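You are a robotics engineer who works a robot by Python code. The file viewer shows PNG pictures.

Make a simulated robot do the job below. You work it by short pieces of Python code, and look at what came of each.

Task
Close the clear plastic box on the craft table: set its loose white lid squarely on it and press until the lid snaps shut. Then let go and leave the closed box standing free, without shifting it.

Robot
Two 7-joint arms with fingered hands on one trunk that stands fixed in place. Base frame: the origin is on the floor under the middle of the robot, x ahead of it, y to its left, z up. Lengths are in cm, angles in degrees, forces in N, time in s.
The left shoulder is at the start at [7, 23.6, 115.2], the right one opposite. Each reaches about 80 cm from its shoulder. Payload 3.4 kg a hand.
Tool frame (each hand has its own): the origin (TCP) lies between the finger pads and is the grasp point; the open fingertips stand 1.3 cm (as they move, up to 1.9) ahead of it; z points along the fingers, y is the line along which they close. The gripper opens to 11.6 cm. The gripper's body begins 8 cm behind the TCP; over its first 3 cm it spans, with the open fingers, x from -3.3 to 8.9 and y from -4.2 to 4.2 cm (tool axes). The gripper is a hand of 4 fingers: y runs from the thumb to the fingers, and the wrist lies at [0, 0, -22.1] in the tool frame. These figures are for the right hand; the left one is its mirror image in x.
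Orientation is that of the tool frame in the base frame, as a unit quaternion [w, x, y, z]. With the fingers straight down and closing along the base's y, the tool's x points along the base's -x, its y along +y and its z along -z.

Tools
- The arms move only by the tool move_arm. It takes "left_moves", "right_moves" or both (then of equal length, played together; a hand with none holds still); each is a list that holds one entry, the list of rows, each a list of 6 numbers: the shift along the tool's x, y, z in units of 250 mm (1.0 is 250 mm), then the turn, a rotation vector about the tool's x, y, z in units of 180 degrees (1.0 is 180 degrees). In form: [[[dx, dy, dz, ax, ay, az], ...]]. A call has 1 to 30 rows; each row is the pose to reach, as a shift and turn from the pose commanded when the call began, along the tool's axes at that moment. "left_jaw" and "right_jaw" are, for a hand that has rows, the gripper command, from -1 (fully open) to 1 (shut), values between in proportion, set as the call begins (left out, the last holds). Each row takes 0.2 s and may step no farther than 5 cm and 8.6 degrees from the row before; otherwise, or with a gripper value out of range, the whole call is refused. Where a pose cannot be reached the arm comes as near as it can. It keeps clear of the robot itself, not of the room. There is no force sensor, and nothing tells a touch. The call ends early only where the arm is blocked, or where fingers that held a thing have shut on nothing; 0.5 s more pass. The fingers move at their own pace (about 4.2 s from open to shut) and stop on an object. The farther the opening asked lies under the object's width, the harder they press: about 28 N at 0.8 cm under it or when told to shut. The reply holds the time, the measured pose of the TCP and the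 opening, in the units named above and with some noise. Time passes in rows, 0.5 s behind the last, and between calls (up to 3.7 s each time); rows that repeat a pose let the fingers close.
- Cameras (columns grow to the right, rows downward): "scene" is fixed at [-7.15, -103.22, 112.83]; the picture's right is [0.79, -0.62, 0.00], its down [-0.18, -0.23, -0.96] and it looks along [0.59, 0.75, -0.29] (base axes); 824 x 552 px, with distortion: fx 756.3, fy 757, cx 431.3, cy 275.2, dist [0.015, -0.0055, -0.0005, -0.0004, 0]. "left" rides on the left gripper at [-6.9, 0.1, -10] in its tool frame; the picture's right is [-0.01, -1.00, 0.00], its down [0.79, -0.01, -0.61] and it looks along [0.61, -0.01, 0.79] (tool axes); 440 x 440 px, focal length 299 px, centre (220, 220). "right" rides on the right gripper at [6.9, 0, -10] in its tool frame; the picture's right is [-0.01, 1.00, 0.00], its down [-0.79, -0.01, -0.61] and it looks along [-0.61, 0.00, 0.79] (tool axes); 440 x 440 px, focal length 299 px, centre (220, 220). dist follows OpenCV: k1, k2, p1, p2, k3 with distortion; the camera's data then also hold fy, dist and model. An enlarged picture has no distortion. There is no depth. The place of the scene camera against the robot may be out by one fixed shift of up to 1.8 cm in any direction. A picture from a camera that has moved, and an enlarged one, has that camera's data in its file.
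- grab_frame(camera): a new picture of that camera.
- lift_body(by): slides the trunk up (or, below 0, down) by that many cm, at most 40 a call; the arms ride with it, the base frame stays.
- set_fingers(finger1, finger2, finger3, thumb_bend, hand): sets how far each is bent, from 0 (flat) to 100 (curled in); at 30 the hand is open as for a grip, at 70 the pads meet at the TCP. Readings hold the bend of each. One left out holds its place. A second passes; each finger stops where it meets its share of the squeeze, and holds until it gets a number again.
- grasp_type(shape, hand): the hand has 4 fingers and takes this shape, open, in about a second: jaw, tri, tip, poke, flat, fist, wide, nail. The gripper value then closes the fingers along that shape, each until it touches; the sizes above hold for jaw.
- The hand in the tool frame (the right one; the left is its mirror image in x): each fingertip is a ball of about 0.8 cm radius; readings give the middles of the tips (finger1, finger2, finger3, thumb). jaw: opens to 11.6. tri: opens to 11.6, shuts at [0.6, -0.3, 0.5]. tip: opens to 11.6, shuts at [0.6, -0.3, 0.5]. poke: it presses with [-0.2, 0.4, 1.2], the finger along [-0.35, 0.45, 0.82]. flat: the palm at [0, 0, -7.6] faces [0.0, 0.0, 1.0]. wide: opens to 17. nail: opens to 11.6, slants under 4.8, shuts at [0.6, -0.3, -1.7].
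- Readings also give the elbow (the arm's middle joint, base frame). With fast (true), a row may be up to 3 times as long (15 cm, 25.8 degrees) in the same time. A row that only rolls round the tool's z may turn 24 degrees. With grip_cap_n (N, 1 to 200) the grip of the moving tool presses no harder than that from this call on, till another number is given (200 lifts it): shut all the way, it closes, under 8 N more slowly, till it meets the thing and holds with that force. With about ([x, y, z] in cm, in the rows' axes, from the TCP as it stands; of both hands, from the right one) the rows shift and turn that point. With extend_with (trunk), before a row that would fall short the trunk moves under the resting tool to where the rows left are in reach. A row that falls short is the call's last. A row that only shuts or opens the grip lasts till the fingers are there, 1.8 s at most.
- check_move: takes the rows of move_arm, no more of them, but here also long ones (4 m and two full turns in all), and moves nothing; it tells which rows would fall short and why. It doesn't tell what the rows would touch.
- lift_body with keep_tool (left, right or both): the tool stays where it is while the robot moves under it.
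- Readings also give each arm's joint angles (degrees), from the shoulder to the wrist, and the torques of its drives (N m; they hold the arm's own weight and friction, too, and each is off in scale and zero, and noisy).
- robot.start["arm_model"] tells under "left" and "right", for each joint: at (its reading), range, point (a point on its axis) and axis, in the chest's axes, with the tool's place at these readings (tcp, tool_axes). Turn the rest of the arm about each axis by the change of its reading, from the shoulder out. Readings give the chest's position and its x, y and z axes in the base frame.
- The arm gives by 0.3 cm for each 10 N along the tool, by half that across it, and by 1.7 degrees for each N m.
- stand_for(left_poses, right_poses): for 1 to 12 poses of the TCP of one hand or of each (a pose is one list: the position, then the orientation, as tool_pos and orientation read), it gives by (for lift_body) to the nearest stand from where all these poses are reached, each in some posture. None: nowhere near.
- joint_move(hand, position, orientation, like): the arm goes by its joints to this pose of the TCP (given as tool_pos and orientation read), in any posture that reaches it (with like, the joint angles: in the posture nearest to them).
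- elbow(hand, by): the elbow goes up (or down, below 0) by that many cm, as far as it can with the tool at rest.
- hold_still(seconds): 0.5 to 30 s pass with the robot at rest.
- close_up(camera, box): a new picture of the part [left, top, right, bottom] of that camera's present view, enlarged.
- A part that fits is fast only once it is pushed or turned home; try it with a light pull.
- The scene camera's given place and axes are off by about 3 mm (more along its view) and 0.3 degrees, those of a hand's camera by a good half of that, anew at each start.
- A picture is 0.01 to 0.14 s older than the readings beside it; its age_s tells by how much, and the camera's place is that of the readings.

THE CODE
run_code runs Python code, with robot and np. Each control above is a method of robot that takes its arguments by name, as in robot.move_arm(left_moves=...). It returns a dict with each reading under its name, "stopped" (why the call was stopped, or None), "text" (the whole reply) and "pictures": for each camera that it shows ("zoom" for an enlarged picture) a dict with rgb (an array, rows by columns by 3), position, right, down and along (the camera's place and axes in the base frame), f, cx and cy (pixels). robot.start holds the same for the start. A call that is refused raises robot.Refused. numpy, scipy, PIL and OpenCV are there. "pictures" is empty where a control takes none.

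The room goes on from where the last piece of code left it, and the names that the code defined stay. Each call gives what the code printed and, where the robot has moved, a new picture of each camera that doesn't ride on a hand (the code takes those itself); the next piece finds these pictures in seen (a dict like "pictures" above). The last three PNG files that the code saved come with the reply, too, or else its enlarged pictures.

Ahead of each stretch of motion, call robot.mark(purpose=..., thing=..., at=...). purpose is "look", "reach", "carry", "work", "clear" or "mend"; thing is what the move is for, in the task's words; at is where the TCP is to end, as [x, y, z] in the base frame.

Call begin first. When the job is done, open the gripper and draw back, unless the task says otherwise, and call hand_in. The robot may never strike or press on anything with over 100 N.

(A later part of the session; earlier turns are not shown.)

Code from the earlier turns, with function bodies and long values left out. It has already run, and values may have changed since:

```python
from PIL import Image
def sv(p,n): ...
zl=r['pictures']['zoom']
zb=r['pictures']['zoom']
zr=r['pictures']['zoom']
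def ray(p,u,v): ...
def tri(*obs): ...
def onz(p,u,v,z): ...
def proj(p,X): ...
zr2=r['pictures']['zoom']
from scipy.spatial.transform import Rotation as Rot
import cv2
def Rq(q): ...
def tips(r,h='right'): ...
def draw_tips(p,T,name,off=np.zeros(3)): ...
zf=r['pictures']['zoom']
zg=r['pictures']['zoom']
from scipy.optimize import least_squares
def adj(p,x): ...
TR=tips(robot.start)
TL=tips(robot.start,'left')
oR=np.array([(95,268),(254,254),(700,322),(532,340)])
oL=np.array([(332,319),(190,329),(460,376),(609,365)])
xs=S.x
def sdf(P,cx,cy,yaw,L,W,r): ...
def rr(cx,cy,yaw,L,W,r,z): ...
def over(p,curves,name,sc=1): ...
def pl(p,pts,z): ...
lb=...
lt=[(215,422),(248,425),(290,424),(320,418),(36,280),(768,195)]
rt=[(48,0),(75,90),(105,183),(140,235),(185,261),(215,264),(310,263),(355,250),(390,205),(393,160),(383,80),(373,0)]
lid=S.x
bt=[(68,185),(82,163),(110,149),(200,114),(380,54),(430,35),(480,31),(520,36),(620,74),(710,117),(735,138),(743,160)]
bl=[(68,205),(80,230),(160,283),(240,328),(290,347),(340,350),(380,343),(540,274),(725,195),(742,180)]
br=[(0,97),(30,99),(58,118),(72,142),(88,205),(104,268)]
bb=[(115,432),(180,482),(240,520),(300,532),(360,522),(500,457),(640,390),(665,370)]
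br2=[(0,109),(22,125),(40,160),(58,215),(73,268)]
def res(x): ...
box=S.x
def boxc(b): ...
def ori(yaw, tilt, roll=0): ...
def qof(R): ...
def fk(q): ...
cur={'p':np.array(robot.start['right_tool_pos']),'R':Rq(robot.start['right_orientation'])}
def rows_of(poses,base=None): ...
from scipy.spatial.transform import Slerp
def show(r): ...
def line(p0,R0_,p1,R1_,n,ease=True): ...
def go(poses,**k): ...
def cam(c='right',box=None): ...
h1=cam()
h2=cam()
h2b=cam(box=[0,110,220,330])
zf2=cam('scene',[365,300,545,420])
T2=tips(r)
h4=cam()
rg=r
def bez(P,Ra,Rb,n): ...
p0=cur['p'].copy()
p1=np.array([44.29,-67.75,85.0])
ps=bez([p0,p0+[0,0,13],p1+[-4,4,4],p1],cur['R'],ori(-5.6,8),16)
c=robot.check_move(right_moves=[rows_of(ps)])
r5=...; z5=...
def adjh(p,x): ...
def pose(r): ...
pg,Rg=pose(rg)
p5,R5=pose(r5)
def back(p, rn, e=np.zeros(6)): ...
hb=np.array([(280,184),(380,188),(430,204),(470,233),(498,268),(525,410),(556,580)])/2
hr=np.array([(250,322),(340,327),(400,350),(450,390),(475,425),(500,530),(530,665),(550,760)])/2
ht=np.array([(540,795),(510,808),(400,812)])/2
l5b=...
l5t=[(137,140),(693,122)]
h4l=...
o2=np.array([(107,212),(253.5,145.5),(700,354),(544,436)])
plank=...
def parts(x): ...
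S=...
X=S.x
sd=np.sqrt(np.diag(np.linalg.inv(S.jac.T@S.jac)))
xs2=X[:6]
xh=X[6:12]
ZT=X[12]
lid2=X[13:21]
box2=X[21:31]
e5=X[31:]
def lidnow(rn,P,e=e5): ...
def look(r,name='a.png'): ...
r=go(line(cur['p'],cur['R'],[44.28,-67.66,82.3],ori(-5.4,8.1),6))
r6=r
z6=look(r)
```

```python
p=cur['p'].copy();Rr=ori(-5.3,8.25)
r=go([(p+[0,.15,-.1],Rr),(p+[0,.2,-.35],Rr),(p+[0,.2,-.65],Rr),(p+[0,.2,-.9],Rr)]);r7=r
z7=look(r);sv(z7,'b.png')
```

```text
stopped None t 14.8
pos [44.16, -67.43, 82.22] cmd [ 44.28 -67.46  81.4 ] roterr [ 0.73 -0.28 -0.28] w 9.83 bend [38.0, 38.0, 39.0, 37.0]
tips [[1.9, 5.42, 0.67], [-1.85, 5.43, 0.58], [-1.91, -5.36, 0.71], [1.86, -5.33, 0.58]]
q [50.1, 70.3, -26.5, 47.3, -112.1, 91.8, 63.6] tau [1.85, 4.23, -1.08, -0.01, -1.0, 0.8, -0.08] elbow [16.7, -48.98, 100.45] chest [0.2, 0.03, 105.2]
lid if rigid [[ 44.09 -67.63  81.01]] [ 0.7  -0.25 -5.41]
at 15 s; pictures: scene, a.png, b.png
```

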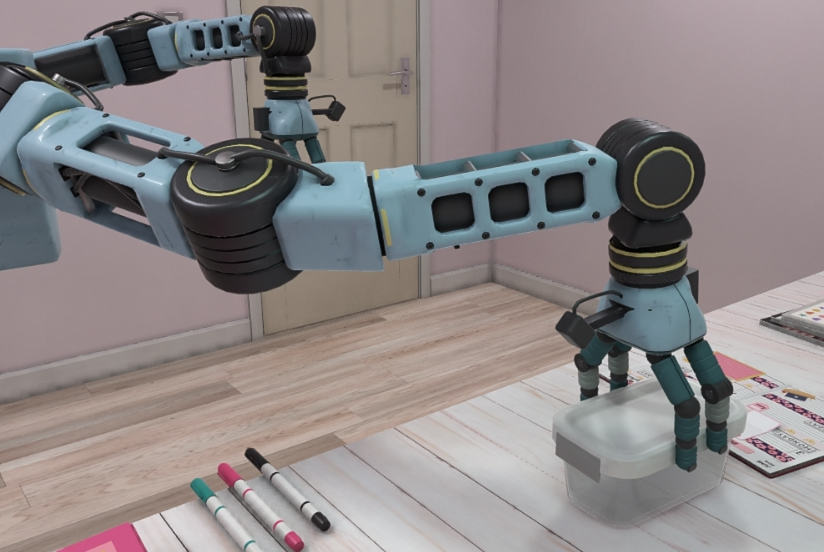

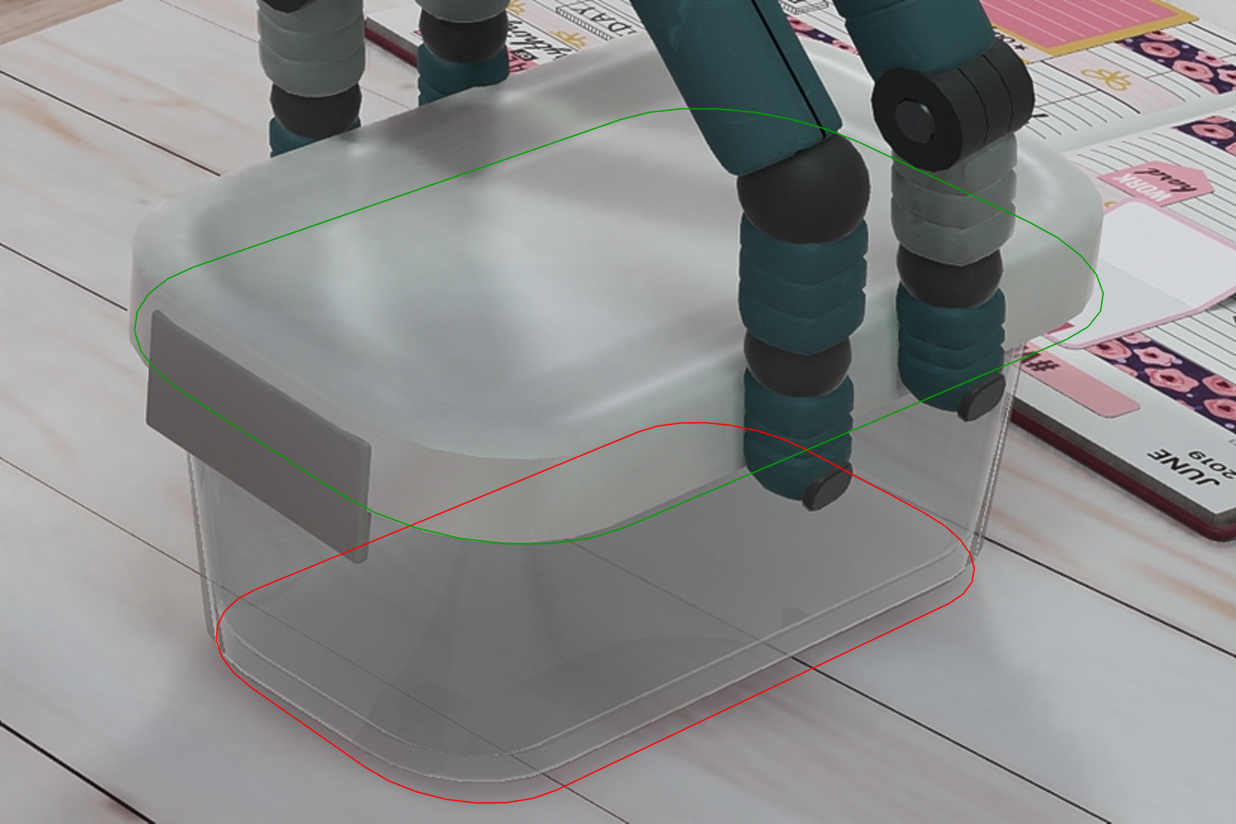

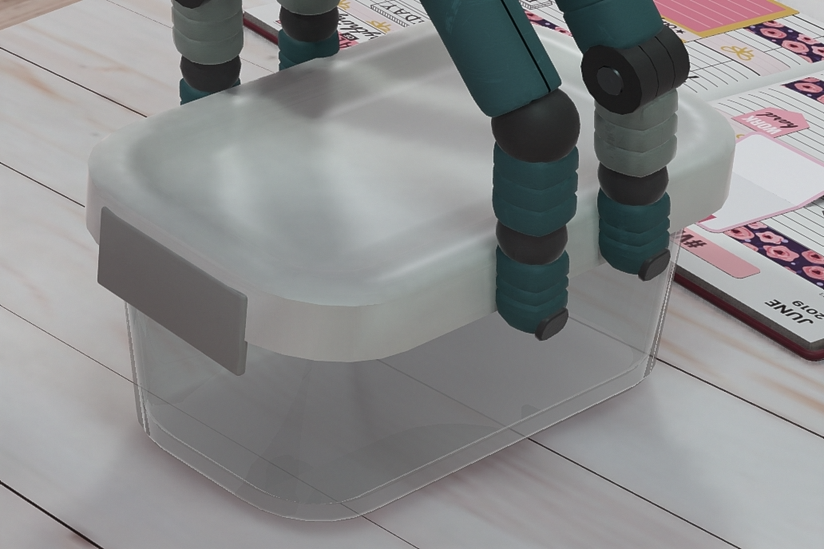

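```python
z7a=cam('scene',[545,420,665,535]);z7b=cam('scene',[660,400,765,510])
p=cur['p'].copy()
robot.mark(purpose='mend',thing='white lid',at=[44.28,-67.46,82.9])
r=go([(p+[0,0,.4],Rr),(p+[0,0,.8],Rr),(p+[0,0,1.2],Rr),(p+[0,0,1.55],Rr)]);r8=r
z8=look(r);sv(z8,'b.png');sv(z7a,'c.png')
```

```text
stopped None t 16.0
pos [44.31, -67.37, 82.93] cmd [ 44.28 -67.46  82.95] roterr [ 0.06  0.33 -0.1 ] w 9.83 bend [38.0, 38.0, 39.0, 37.0]
tips [[1.9, 5.42, 0.67], [-1.85, 5.43, 0.58], [-1.91, -5.36, 0.71], [1.86, -5.33, 0.58]]
q [51.8, 70.4, -27.0, 47.9, -113.4, 93.2, 63.9] tau [8.51, 7.24, 2.95, 2.09, -0.16, -0.01, 0.02] elbow [17.05, -49.06, 100.76] chest [0.31, -0.21, 105.24]
lid if rigid [[ 44.23 -67.59  81.73]] [ 0.    0.33 -5.23]
at 16 s; pictures: scene, a.png, b.png, c.png
```

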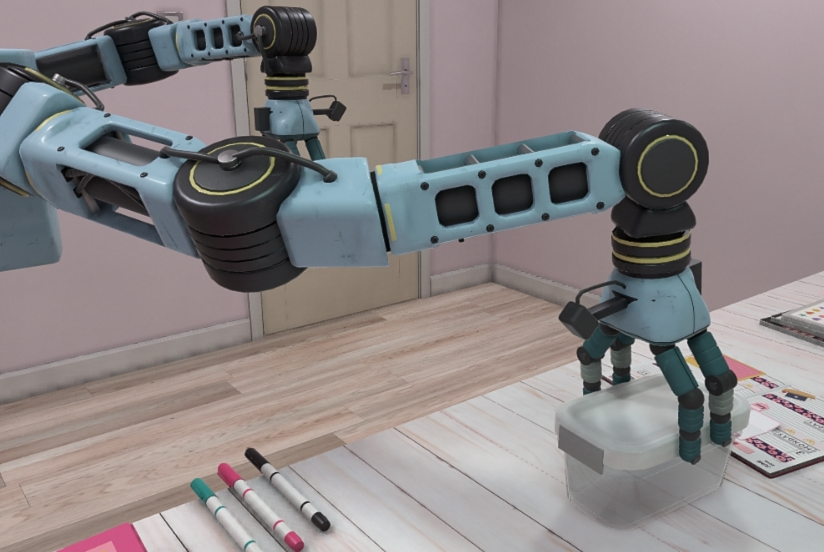

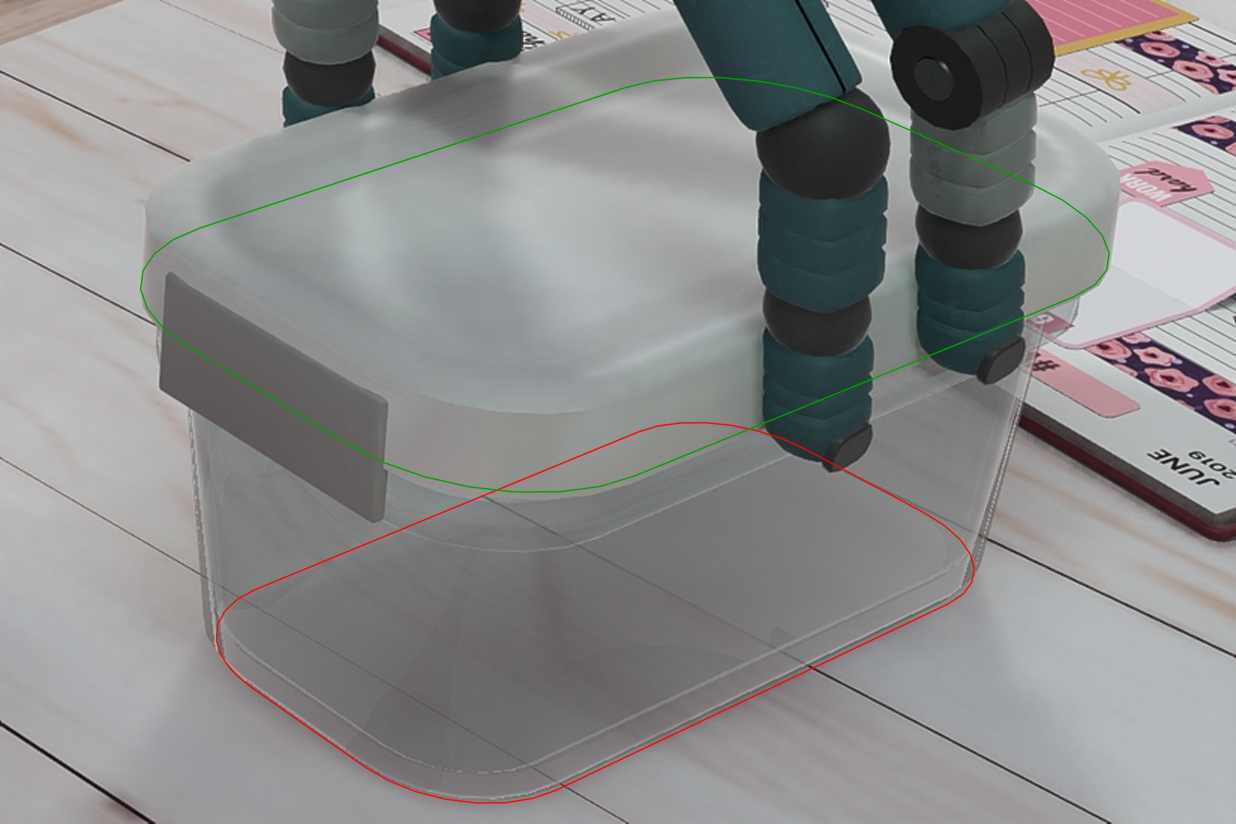

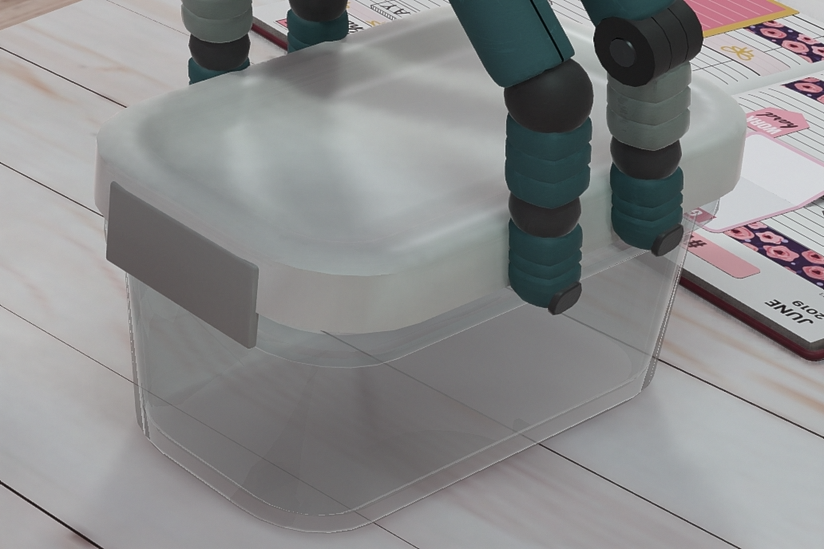

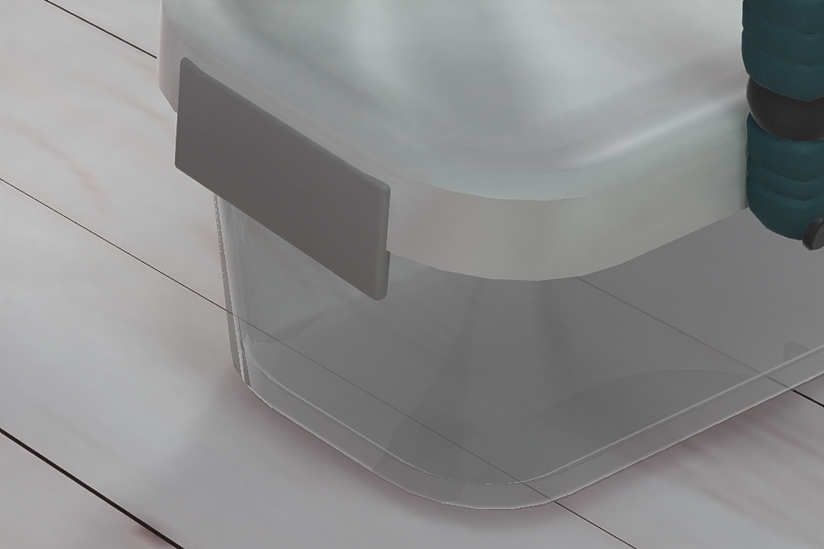

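```python
z8a=cam('scene',[548,400,668,490]);z8b=cam('scene',[650,385,770,475]);h8=cam()
def ov(p,name): over(adj(p,xs2),boxc(box2)[:2]+[lidnow(r8,rr(*lid2[:6],lid2[6]))],name,1.5)
over(z8a,[],'a.png',1.5);over(z8b,[],'b.png',1.5)
g=lambda p:cv2.cvtColor(p['rgb'],cv2.COLOR_RGB2GRAY).astype(np.float32)
def edges(p):
    a=cv2.GaussianBlur(np.log(g(p)+10),(0,0),1);m=np.hypot(cv2.Sobel(a,-1,1,0),cv2.Sobel(a,-1,0,1));return np.clip(m*900,0,255)
im=np.dstack([edges(h4),edges(h8),edges(h8)]).astype(np.uint8)
Image.fromarray(cv2.resize(im,None,fx=2.5,fy=2.5,interpolation=cv2.INTER_CUBIC)).save('c.png')
print(z8a['rgb'].shape)
```

```text
(549, 824, 3)
at 16 s; pictures: a.png, b.png, c.png
```

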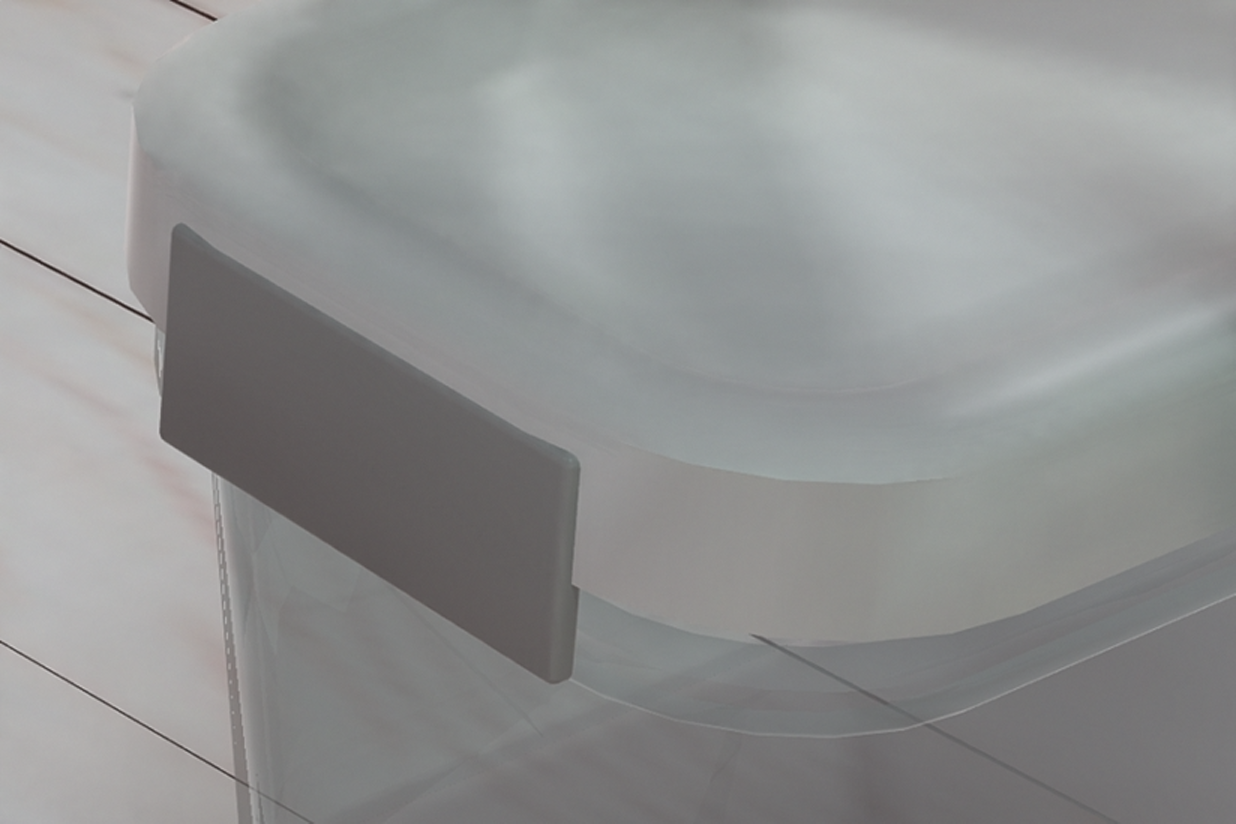

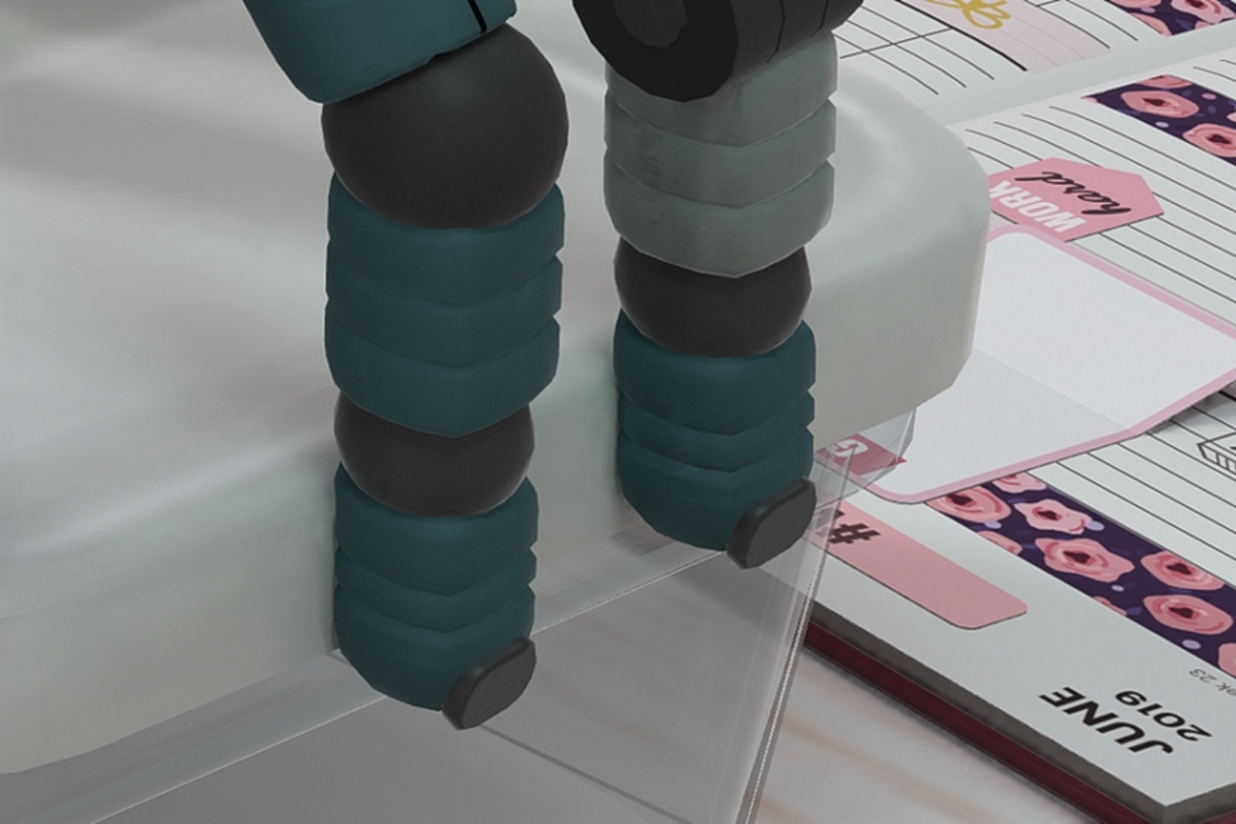

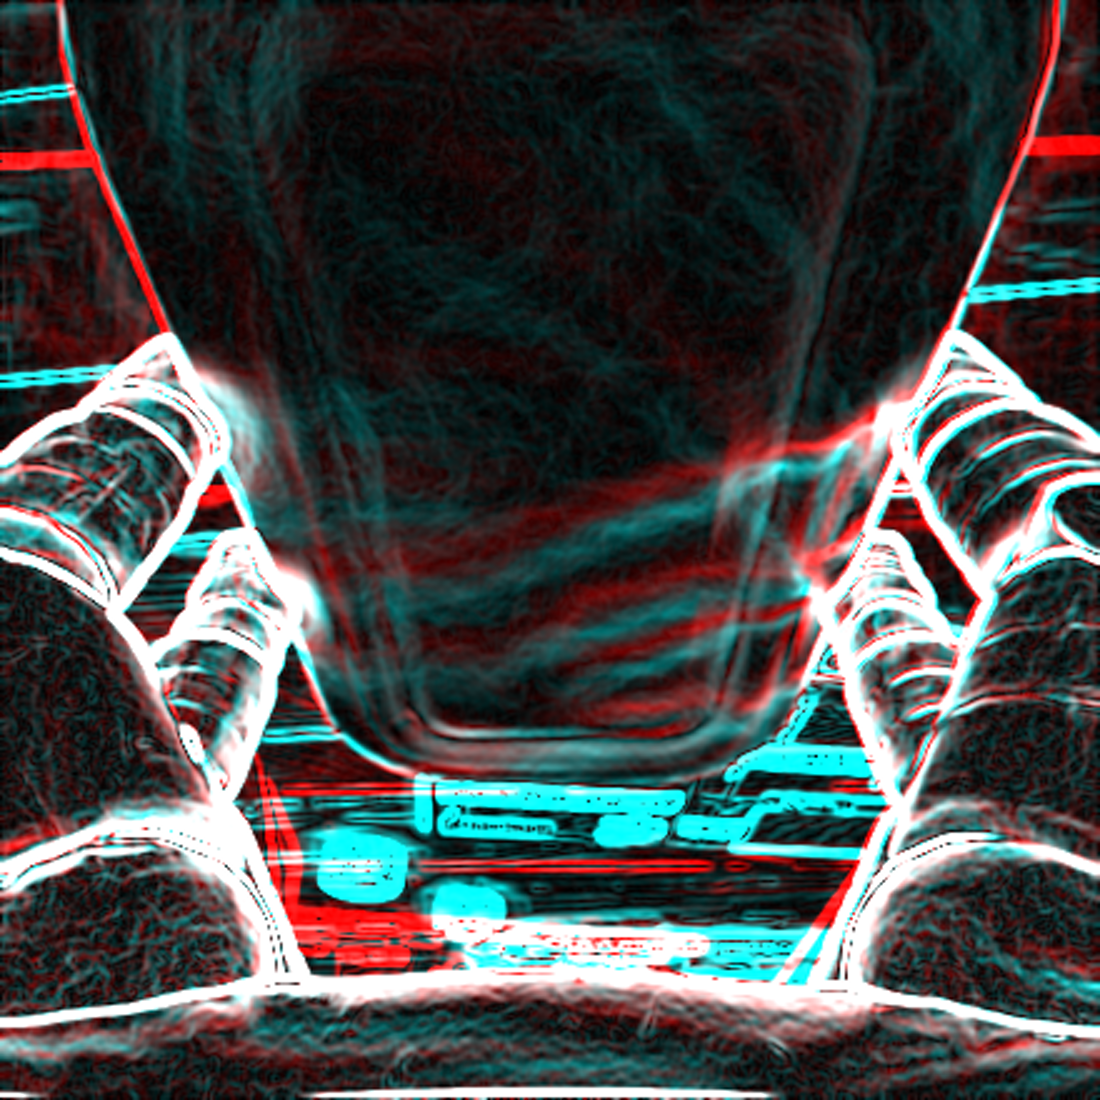

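```python
def jac(q):
    p,R,_=fk(q);J=np.zeros((6,7))
    for i in range(7):
        q2=np.array(q,float);q2[i]+=0.01;p2,R2_,_=fk(q2)
        J[:3,i]=(p2-p)/100/np.radians(.01);J[3:,i]=Rot.from_matrix(R2_@R.T).as_rotvec()/np.radians(.01)
    return J
def wrench(r,r0):
    d=np.array(r['right_joint torques'])-np.array(r0['right_joint torques']);w=1/np.array([.4,.4,.3,.3,.07,.07,.07])
    return np.linalg.lstsq(jac(r['right_joint angles']).T*w[:,None],-d*w,rcond=None)[0].round(2)
print('wrench',wrench(r7,r6),wrench(r7,r8))
# flap corners (lid frame) from the hover picture
a5=back(adj(z5,xs2),r5,e5)
F=pl(a5,[(147,237),(270,308)],ZT);print(F)
obs={'6':(r6,[(z6,1.5,[(149,335),(393,505),(440,522),(490,532),(545,535),(600,528),(650,512),(768,462),(880,415),(1035,350),(1075,334),(1105,318),(1117,297)],[(167,421),(385,554)])]),
'7':(r7,[(z7,1.5,[(1020,345),(1060,330),(1085,312),(1094,292)],[(148,423),(361,562)]),(z7a,1,[(159,88),(390,251),(430,268),(480,278),(530,281),(580,276),(630,260),(748,208)],None)]),
'8':(r8,[(z8a,1.5,[(128,275),(578,586),(650,619),(750,639),(850,644),(950,633),(1040,606),(1230,530)],[(162,437),(556,683)]),(z8b,1.5,[(130,735),(330,652),(545,563),(820,450),(915,408),(950,386),(972,350)],None)])}
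def fitlid(rn,ob,dz=None):
    def res(e):
        o=[]
        for p,sc,pts,fl in ob:
            a=back(adj(p,xs2),rn,e)
            o+=list(sdf(pl(a,np.array(pts)/sc,lid2[6]),*lid2[:6])/.04)
            if fl: o+=list((pl(a,np.array(fl)/sc,ZT)-F)[:,:2].ravel()/.05)
        o+=list(e[:3]/.12)+list(e[3:]/.25)
        if dz is not None:o.append((e[2]-dz)/.001)
        return o
    S=least_squares(res,np.zeros(6));e=S.x
    return (lidnow(rn,[*lid2[:2],lid2[6]],e)[0]-[*box2[:2],0]).round(2),(np.degrees(Rot.from_matrix(pose(rn)[1]@Rg.T).as_rotvec())+e[3:]+[0,0,lid2[2]-box2[2]]).round(2),e.round(2),round(S.cost,1)
for k,(rn,ob) in obs.items():
    for dz in [None,-.1,.1]: print(k,dz,fitlid(rn,ob,dz))
print('rim',sdf(pl(adj(z8a,xs2),np.array([(155,365),(580,682),(660,716),(750,734),(840,737),(930,722),(1230,597)])/1.5,box2[7]),*box2[:6]).round(2),sdf(pl(adj(z8b,xs2),np.array([(100,820),(385,697),(545,631),(720,556),(880,480),(910,440)])/1.5,box2[7]),*box2[:6]).round(2))
```

```text
wrench [ 9.57 -7.47 15.66  1.92  1.38  0.2 ] [10.5  -8.29 15.91  2.13  1.7   0.22]
[[ 23.34248904 -52.78628496  75.05351562]
 [ 23.39129886 -57.67107181  75.05351562]]
6 None (array([-0.04, -0.18, 81.17]), array([ 0.17,  0.  , -0.36]), array([-0.03,  0.04,  0.01,  0.16, -0.22, -0.12]), np.float64(5.7))
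6 -0.1 (array([ 0.1 , -0.07, 81.06]), array([ 0.12,  0.04, -0.41]), array([ 0.12,  0.14, -0.1 ,  0.11, -0.18, -0.17]), np.float64(7.7))
6 0.1 (array([-0.14, -0.26, 81.26]), array([ 0.2 , -0.03, -0.33]), array([-0.13, -0.04,  0.1 ,  0.19, -0.25, -0.09]), np.float64(6.8))
7 None (array([-0.18,  0.16, 81.08]), array([ 1.01, -0.81, -0.29]), array([-0.01,  0.08,  0.05,  0.3 , -0.46,  0.12]), np.float64(8.2))
7 -0.1 (array([ 0.01,  0.29, 80.92]), array([ 0.94, -0.76, -0.37]), array([ 0.18,  0.22, -0.1 ,  0.24, -0.41,  0.04]), np.float64(11.9))
7 0.1 (array([-0.23,  0.12, 81.12]), array([ 1.03, -0.83, -0.27]), array([-0.07,  0.04,  0.1 ,  0.32, -0.47,  0.14]), np.float64(8.6))
8 None (array([-0.02,  0.02, 81.67]), array([ 0.34, -0.02, -0.31]), array([ 0.01, -0.1 , -0.07,  0.33, -0.25, -0.08]), np.float64(6.9))
8 -0.1 (array([ 0.01,  0.05, 81.64]), array([ 0.33, -0.01, -0.32]), array([ 0.04, -0.08, -0.1 ,  0.32, -0.24, -0.09]), np.float64(7.0))
8 0.1 (array([-0.23, -0.13, 81.84]), array([ 0.4 , -0.1 , -0.25]), array([-0.2 , -0.26,  0.1 ,  0.39, -0.33, -0.02]), np.float64(11.3))
rim [ 0.09 -0.01  0.04  0.03  0.01 -0.03 -0.02] [-0.02 -0.03  0.    0.   -0.05 -0.04]
at 16 s; pictures: none, as the robot has not moved
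```

```python
Rr=ori(-5.05,8.25,0.2)
robot.mark(purpose='carry',thing='white lid',at=[44.3,-67.36,81.6])
r=go([(np.array([44.3,-67.36,z]),Rr) for z in [82.8,82.55,82.3,82.1,81.9]]);r9=r
z9=look(r);sv(z9,'b.png');print(wrench(r9,r8))
```

```text
stopped None t 18.1
pos [44.22, -67.38, 81.96] cmd [ 44.3  -67.36  81.9 ] roterr [-0.03 -0.14  0.21] w 9.8 bend [38.0, 38.0, 39.0, 37.0]
tips [[1.9, 5.42, 0.67], [-1.85, 5.43, 0.58], [-1.87, -5.36, 0.57], [1.86, -5.33, 0.58]]
q [48.3, 71.4, -26.4, 49.7, -111.4, 91.4, 64.4] tau [7.56, 8.77, 3.58, 2.42, -0.02, 0.0, 0.08] elbow [16.08, -49.25, 100.63] chest [0.32, -0.23, 105.25]
lid if rigid [[ 44.15 -67.6   80.76]] [-0.27 -0.13 -4.68]
[ 18.52 -14.4    1.75   3.02   4.19   0.43]
at 18 s; pictures: scene, a.png, b.png
```

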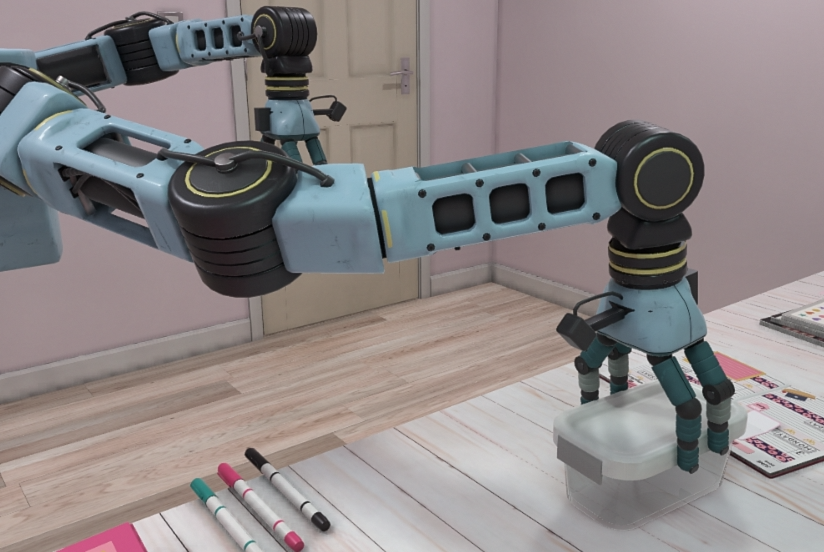

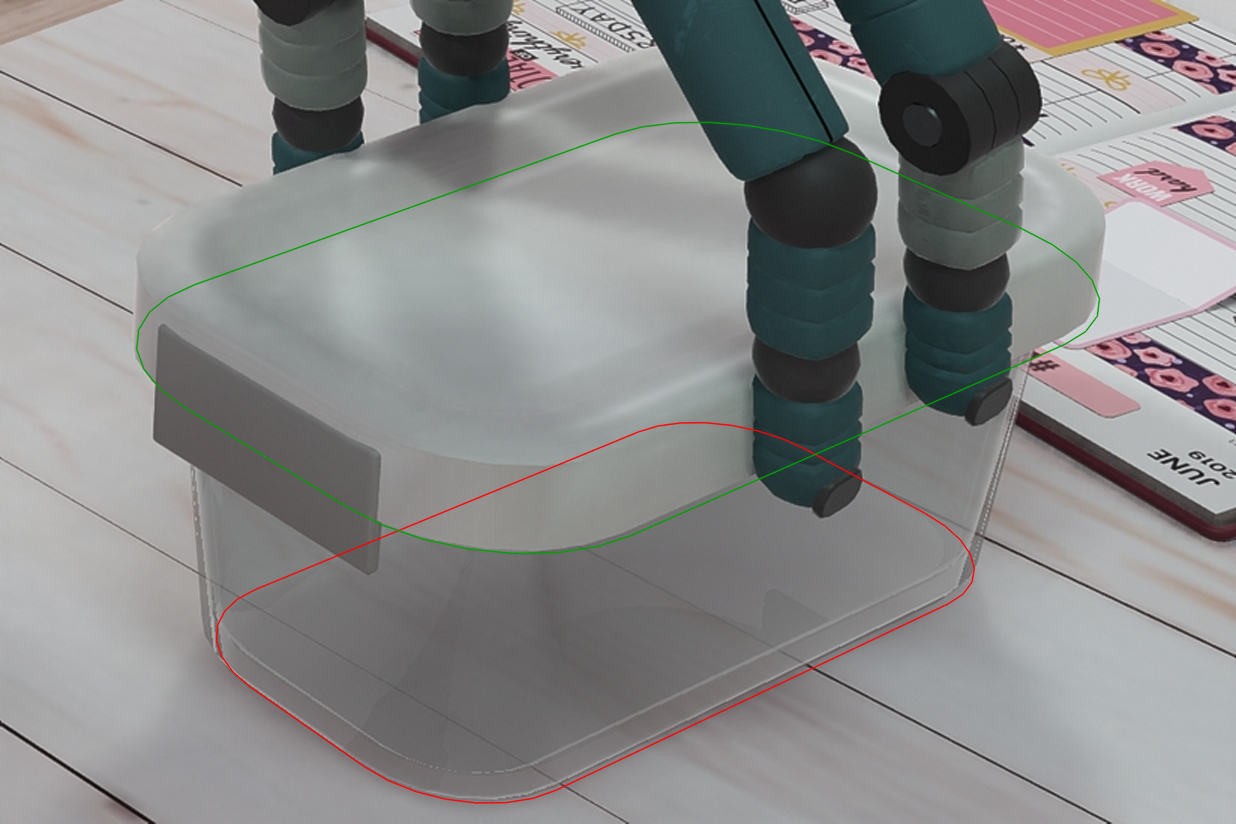

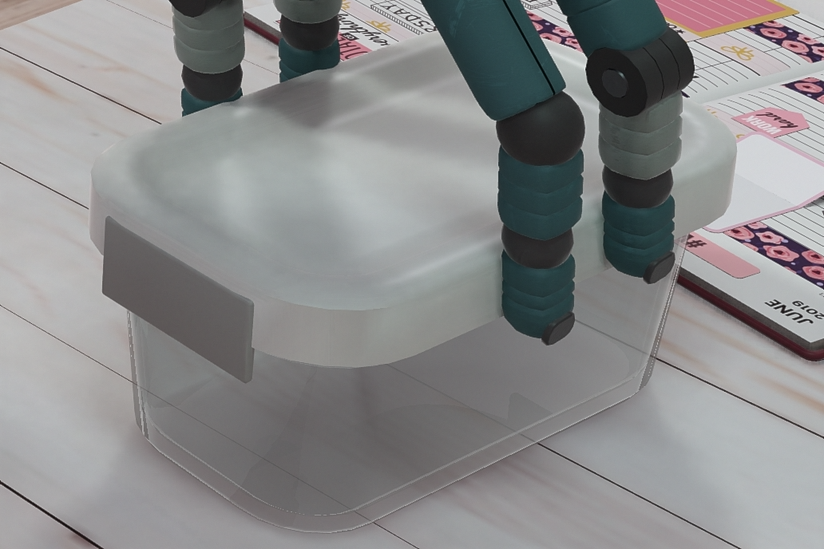

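```python
def wrench(r,r0):
    d=np.array(r['right_joint torques'])-np.array(r0['right_joint torques']);w=1/np.array([.8,.8,.6,.6,.1,.1,.1])
    A_=np.r_[jac(r['right_joint angles']).T*w[:,None],np.diag([1/3,1/3,0,1,1,2])]
    return np.linalg.lstsq(A_,np.r_[-d*w,np.zeros(6)],rcond=None)[0].round(2)
robot.mark(purpose='work',thing='white lid',at=[44.3,-67.36,81.2])
r=go([(np.array([44.32,-67.37,z]),Rr) for z in [81.7,81.5,81.3]]);r10=r
z10=look(r);sv(z10,'b.png');print(wrench(r9,r8),wrench(r10,r8))
```

```text
stopped None t 18.9
pos [44.23, -67.33, 81.58] cmd [ 44.32 -67.37  81.3 ] roterr [-0.03 -0.14  0.21] w 9.8 bend [38.0, 38.0, 39.0, 37.0]
tips [[1.9, 5.42, 0.67], [-1.85, 5.43, 0.58], [-1.87, -5.36, 0.57], [1.86, -5.33, 0.58]]
q [47.4, 71.3, -26.4, 49.6, -110.9, 90.5, 64.4] tau [7.16, 8.37, 3.26, 1.9, -0.08, -0.1, 0.02] elbow [16.2, -48.88, 100.51] chest [0.32, -0.22, 105.25]
lid if rigid [[ 44.16 -67.55  80.38]] [-0.27 -0.13 -4.68]
[ 1.6   0.04 -0.92 -0.13  0.37  0.03] [ 1.65  0.73  0.93 -0.17  0.5  -0.03]
at 19 s; pictures: scene, a.png, b.png
```

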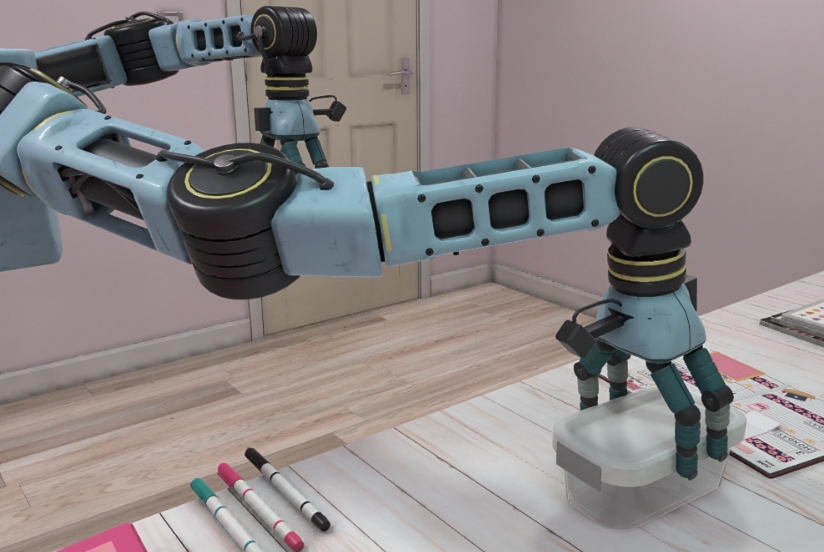

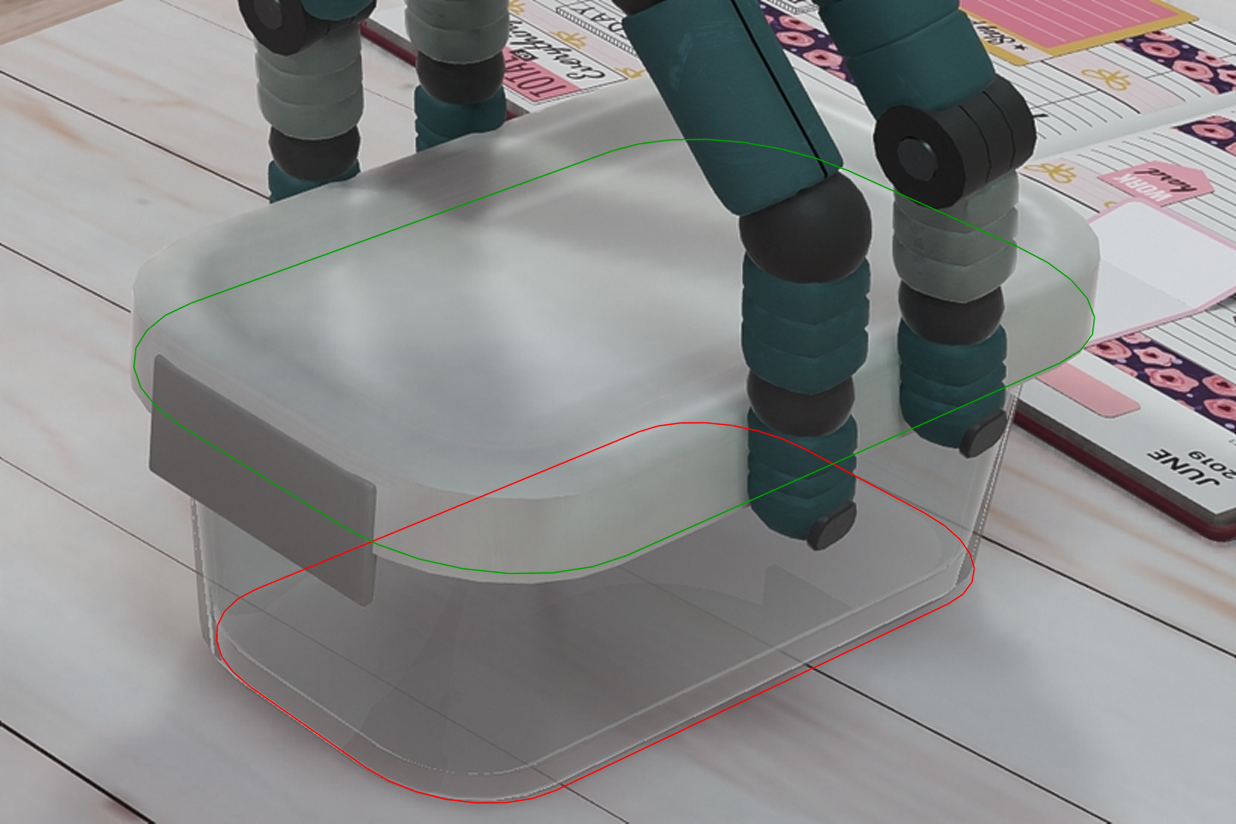

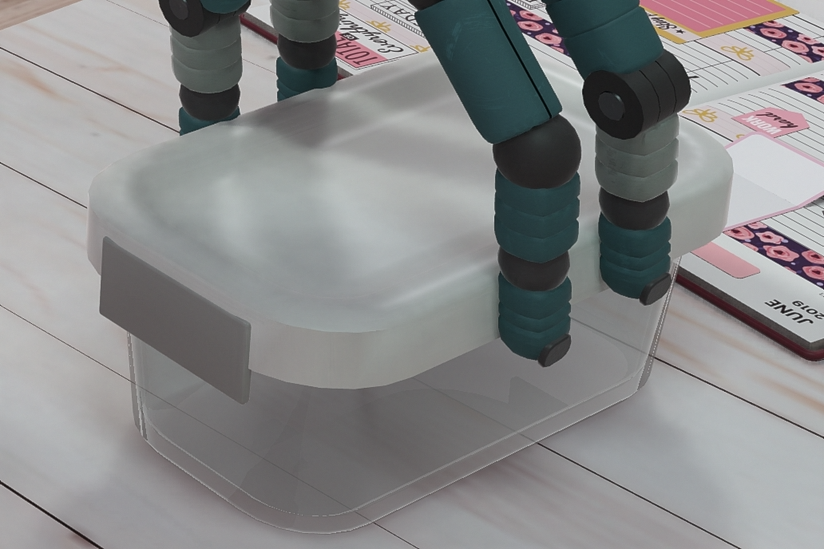

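```python
robot.mark(purpose='work',thing='white lid',at=[44.3,-67.4,80.9])
r=go([(np.array([44.35,-67.4,z]),Rr) for z in [81.05,80.8,80.55,80.3]]);r11=r
z11=look(r);sv(z11,'b.png');print(wrench(r11,r9))
```

```text
stopped None t 20.3
pos [44.34, -67.34, 81.2] cmd [ 44.35 -67.4   80.3 ] roterr [-0.04 -0.37  0.21] w 9.76 bend [39.0, 39.0, 39.0, 37.0]
tips [[1.95, 5.29, 0.62], [-1.85, 5.43, 0.58], [-1.87, -5.36, 0.57], [1.7, -5.3, 0.44]]
q [47.7, 70.7, -26.6, 48.4, -111.1, 89.9, 63.7] tau [1.08, 2.42, -1.61, -0.44, -0.36, 0.95, 0.01] elbow [16.2, -49.32, 100.32] chest [0.23, 0.05, 105.23]
lid if rigid [[ 44.27 -67.56  80.  ]] [-0.27 -0.36 -4.67]
[-0.51 -0.39 18.81 -0.04 -0.46 -0.06]
at 20 s; pictures: scene, a.png, b.png
```

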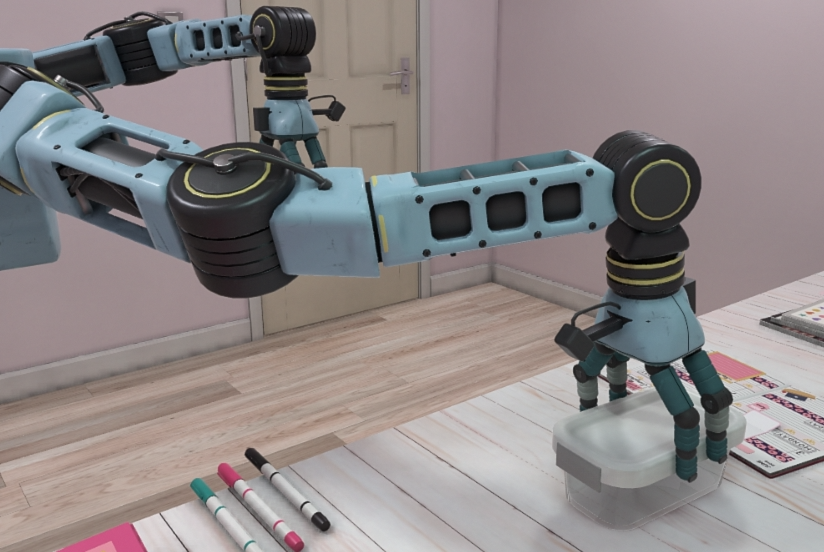

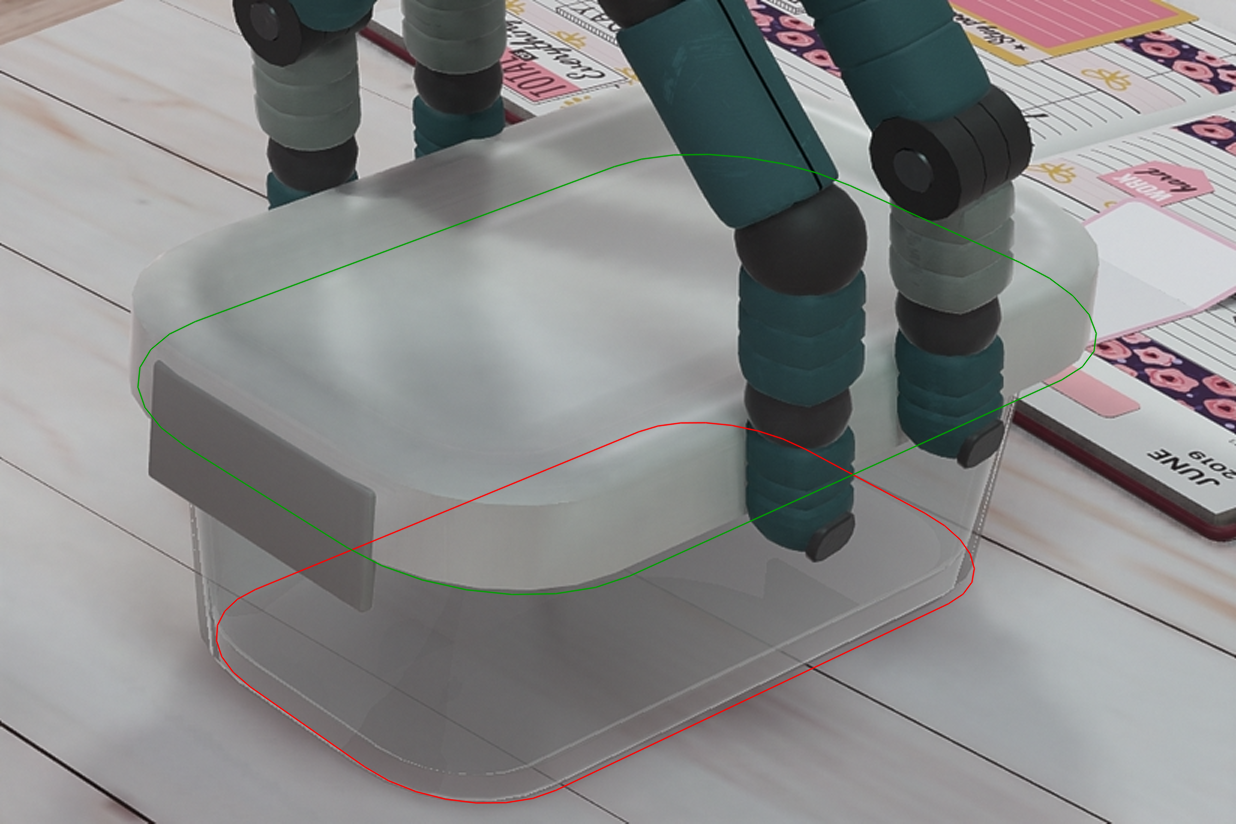

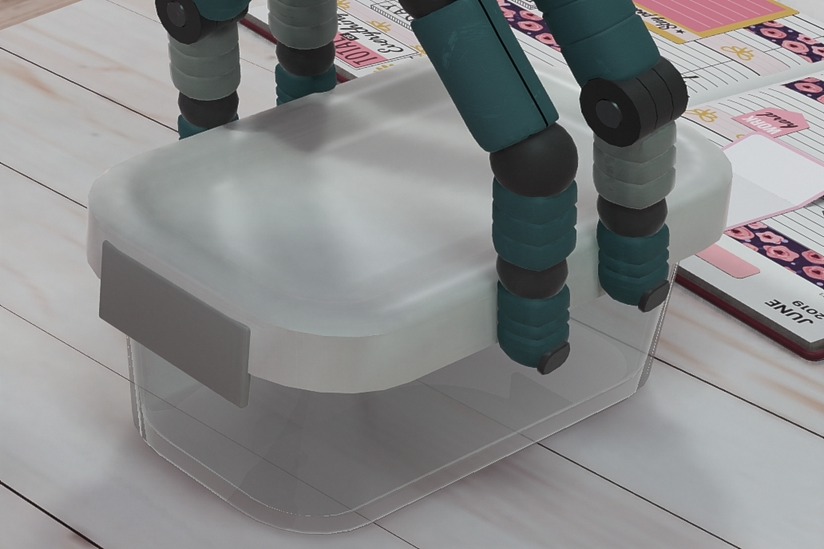

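```python
z11a=cam('scene',[548,420,668,510]);z11b=cam('scene',[650,400,770,490])
r=go([(np.array([44.35,-67.4,z]),Rr) for z in [80.0,79.7,79.4,79.2,79.2]]);r12=r
z12=look(r);sv(z12,'b.png');print(wrench(r12,r9))
z12a=cam('scene',[548,420,668,510]);z12b=cam('scene',[650,400,770,490])
def shift(a,b,bx,m=40):
    x0,y0,x1,y1=bx;T=g(a)[y0:y1,x0:x1];X0,Y0=max(x0-m,0),max(y0-m,0);I=g(b)[Y0:y1+m,X0:x1+m]
    c=cv2.matchTemplate(I,T,cv2.TM_CCOEFF_NORMED);_,v,_,l=cv2.minMaxLoc(c);return l[0]+X0-x0,l[1]+Y0-y0,round(v,2)
for z in [z9,z10,z12]: print(shift(z11,z,(95,232,135,290)),shift(z11,z,(215,305,265,365)))
```

```text
stopped None t 21.4
pos [44.09, -67.18, 80.98] cmd [ 44.35 -67.4   79.2 ] roterr [-0.05 -0.71  0.09] w 9.65 bend [39.0, 39.0, 38.0, 38.0]
tips [[1.95, 5.29, 0.62], [-1.87, 5.24, 0.65], [-1.97, -5.39, 0.62], [1.73, -5.42, 0.52]]
q [47.6, 70.3, -26.7, 47.7, -111.1, 89.2, 63.4] tau [-8.15, -3.96, -7.22, -2.75, -0.15, 2.53, 0.1] elbow [16.31, -48.9, 100.12] chest [-0.09, 0.36, 105.19]
lid if rigid [[ 44.03 -67.4   79.78]] [-0.26 -0.71 -4.79]
[ 0.58 -2.78 39.74 -0.45 -0.73 -0.05]
(3, -24, 0.99) (4, -26, 0.99)
(0, -4, 0.99) (1, -4, 0.99)
(-1, 1, 0.99) (-2, 0, 0.99)
at 21 s; pictures: scene, a.png, b.png
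```

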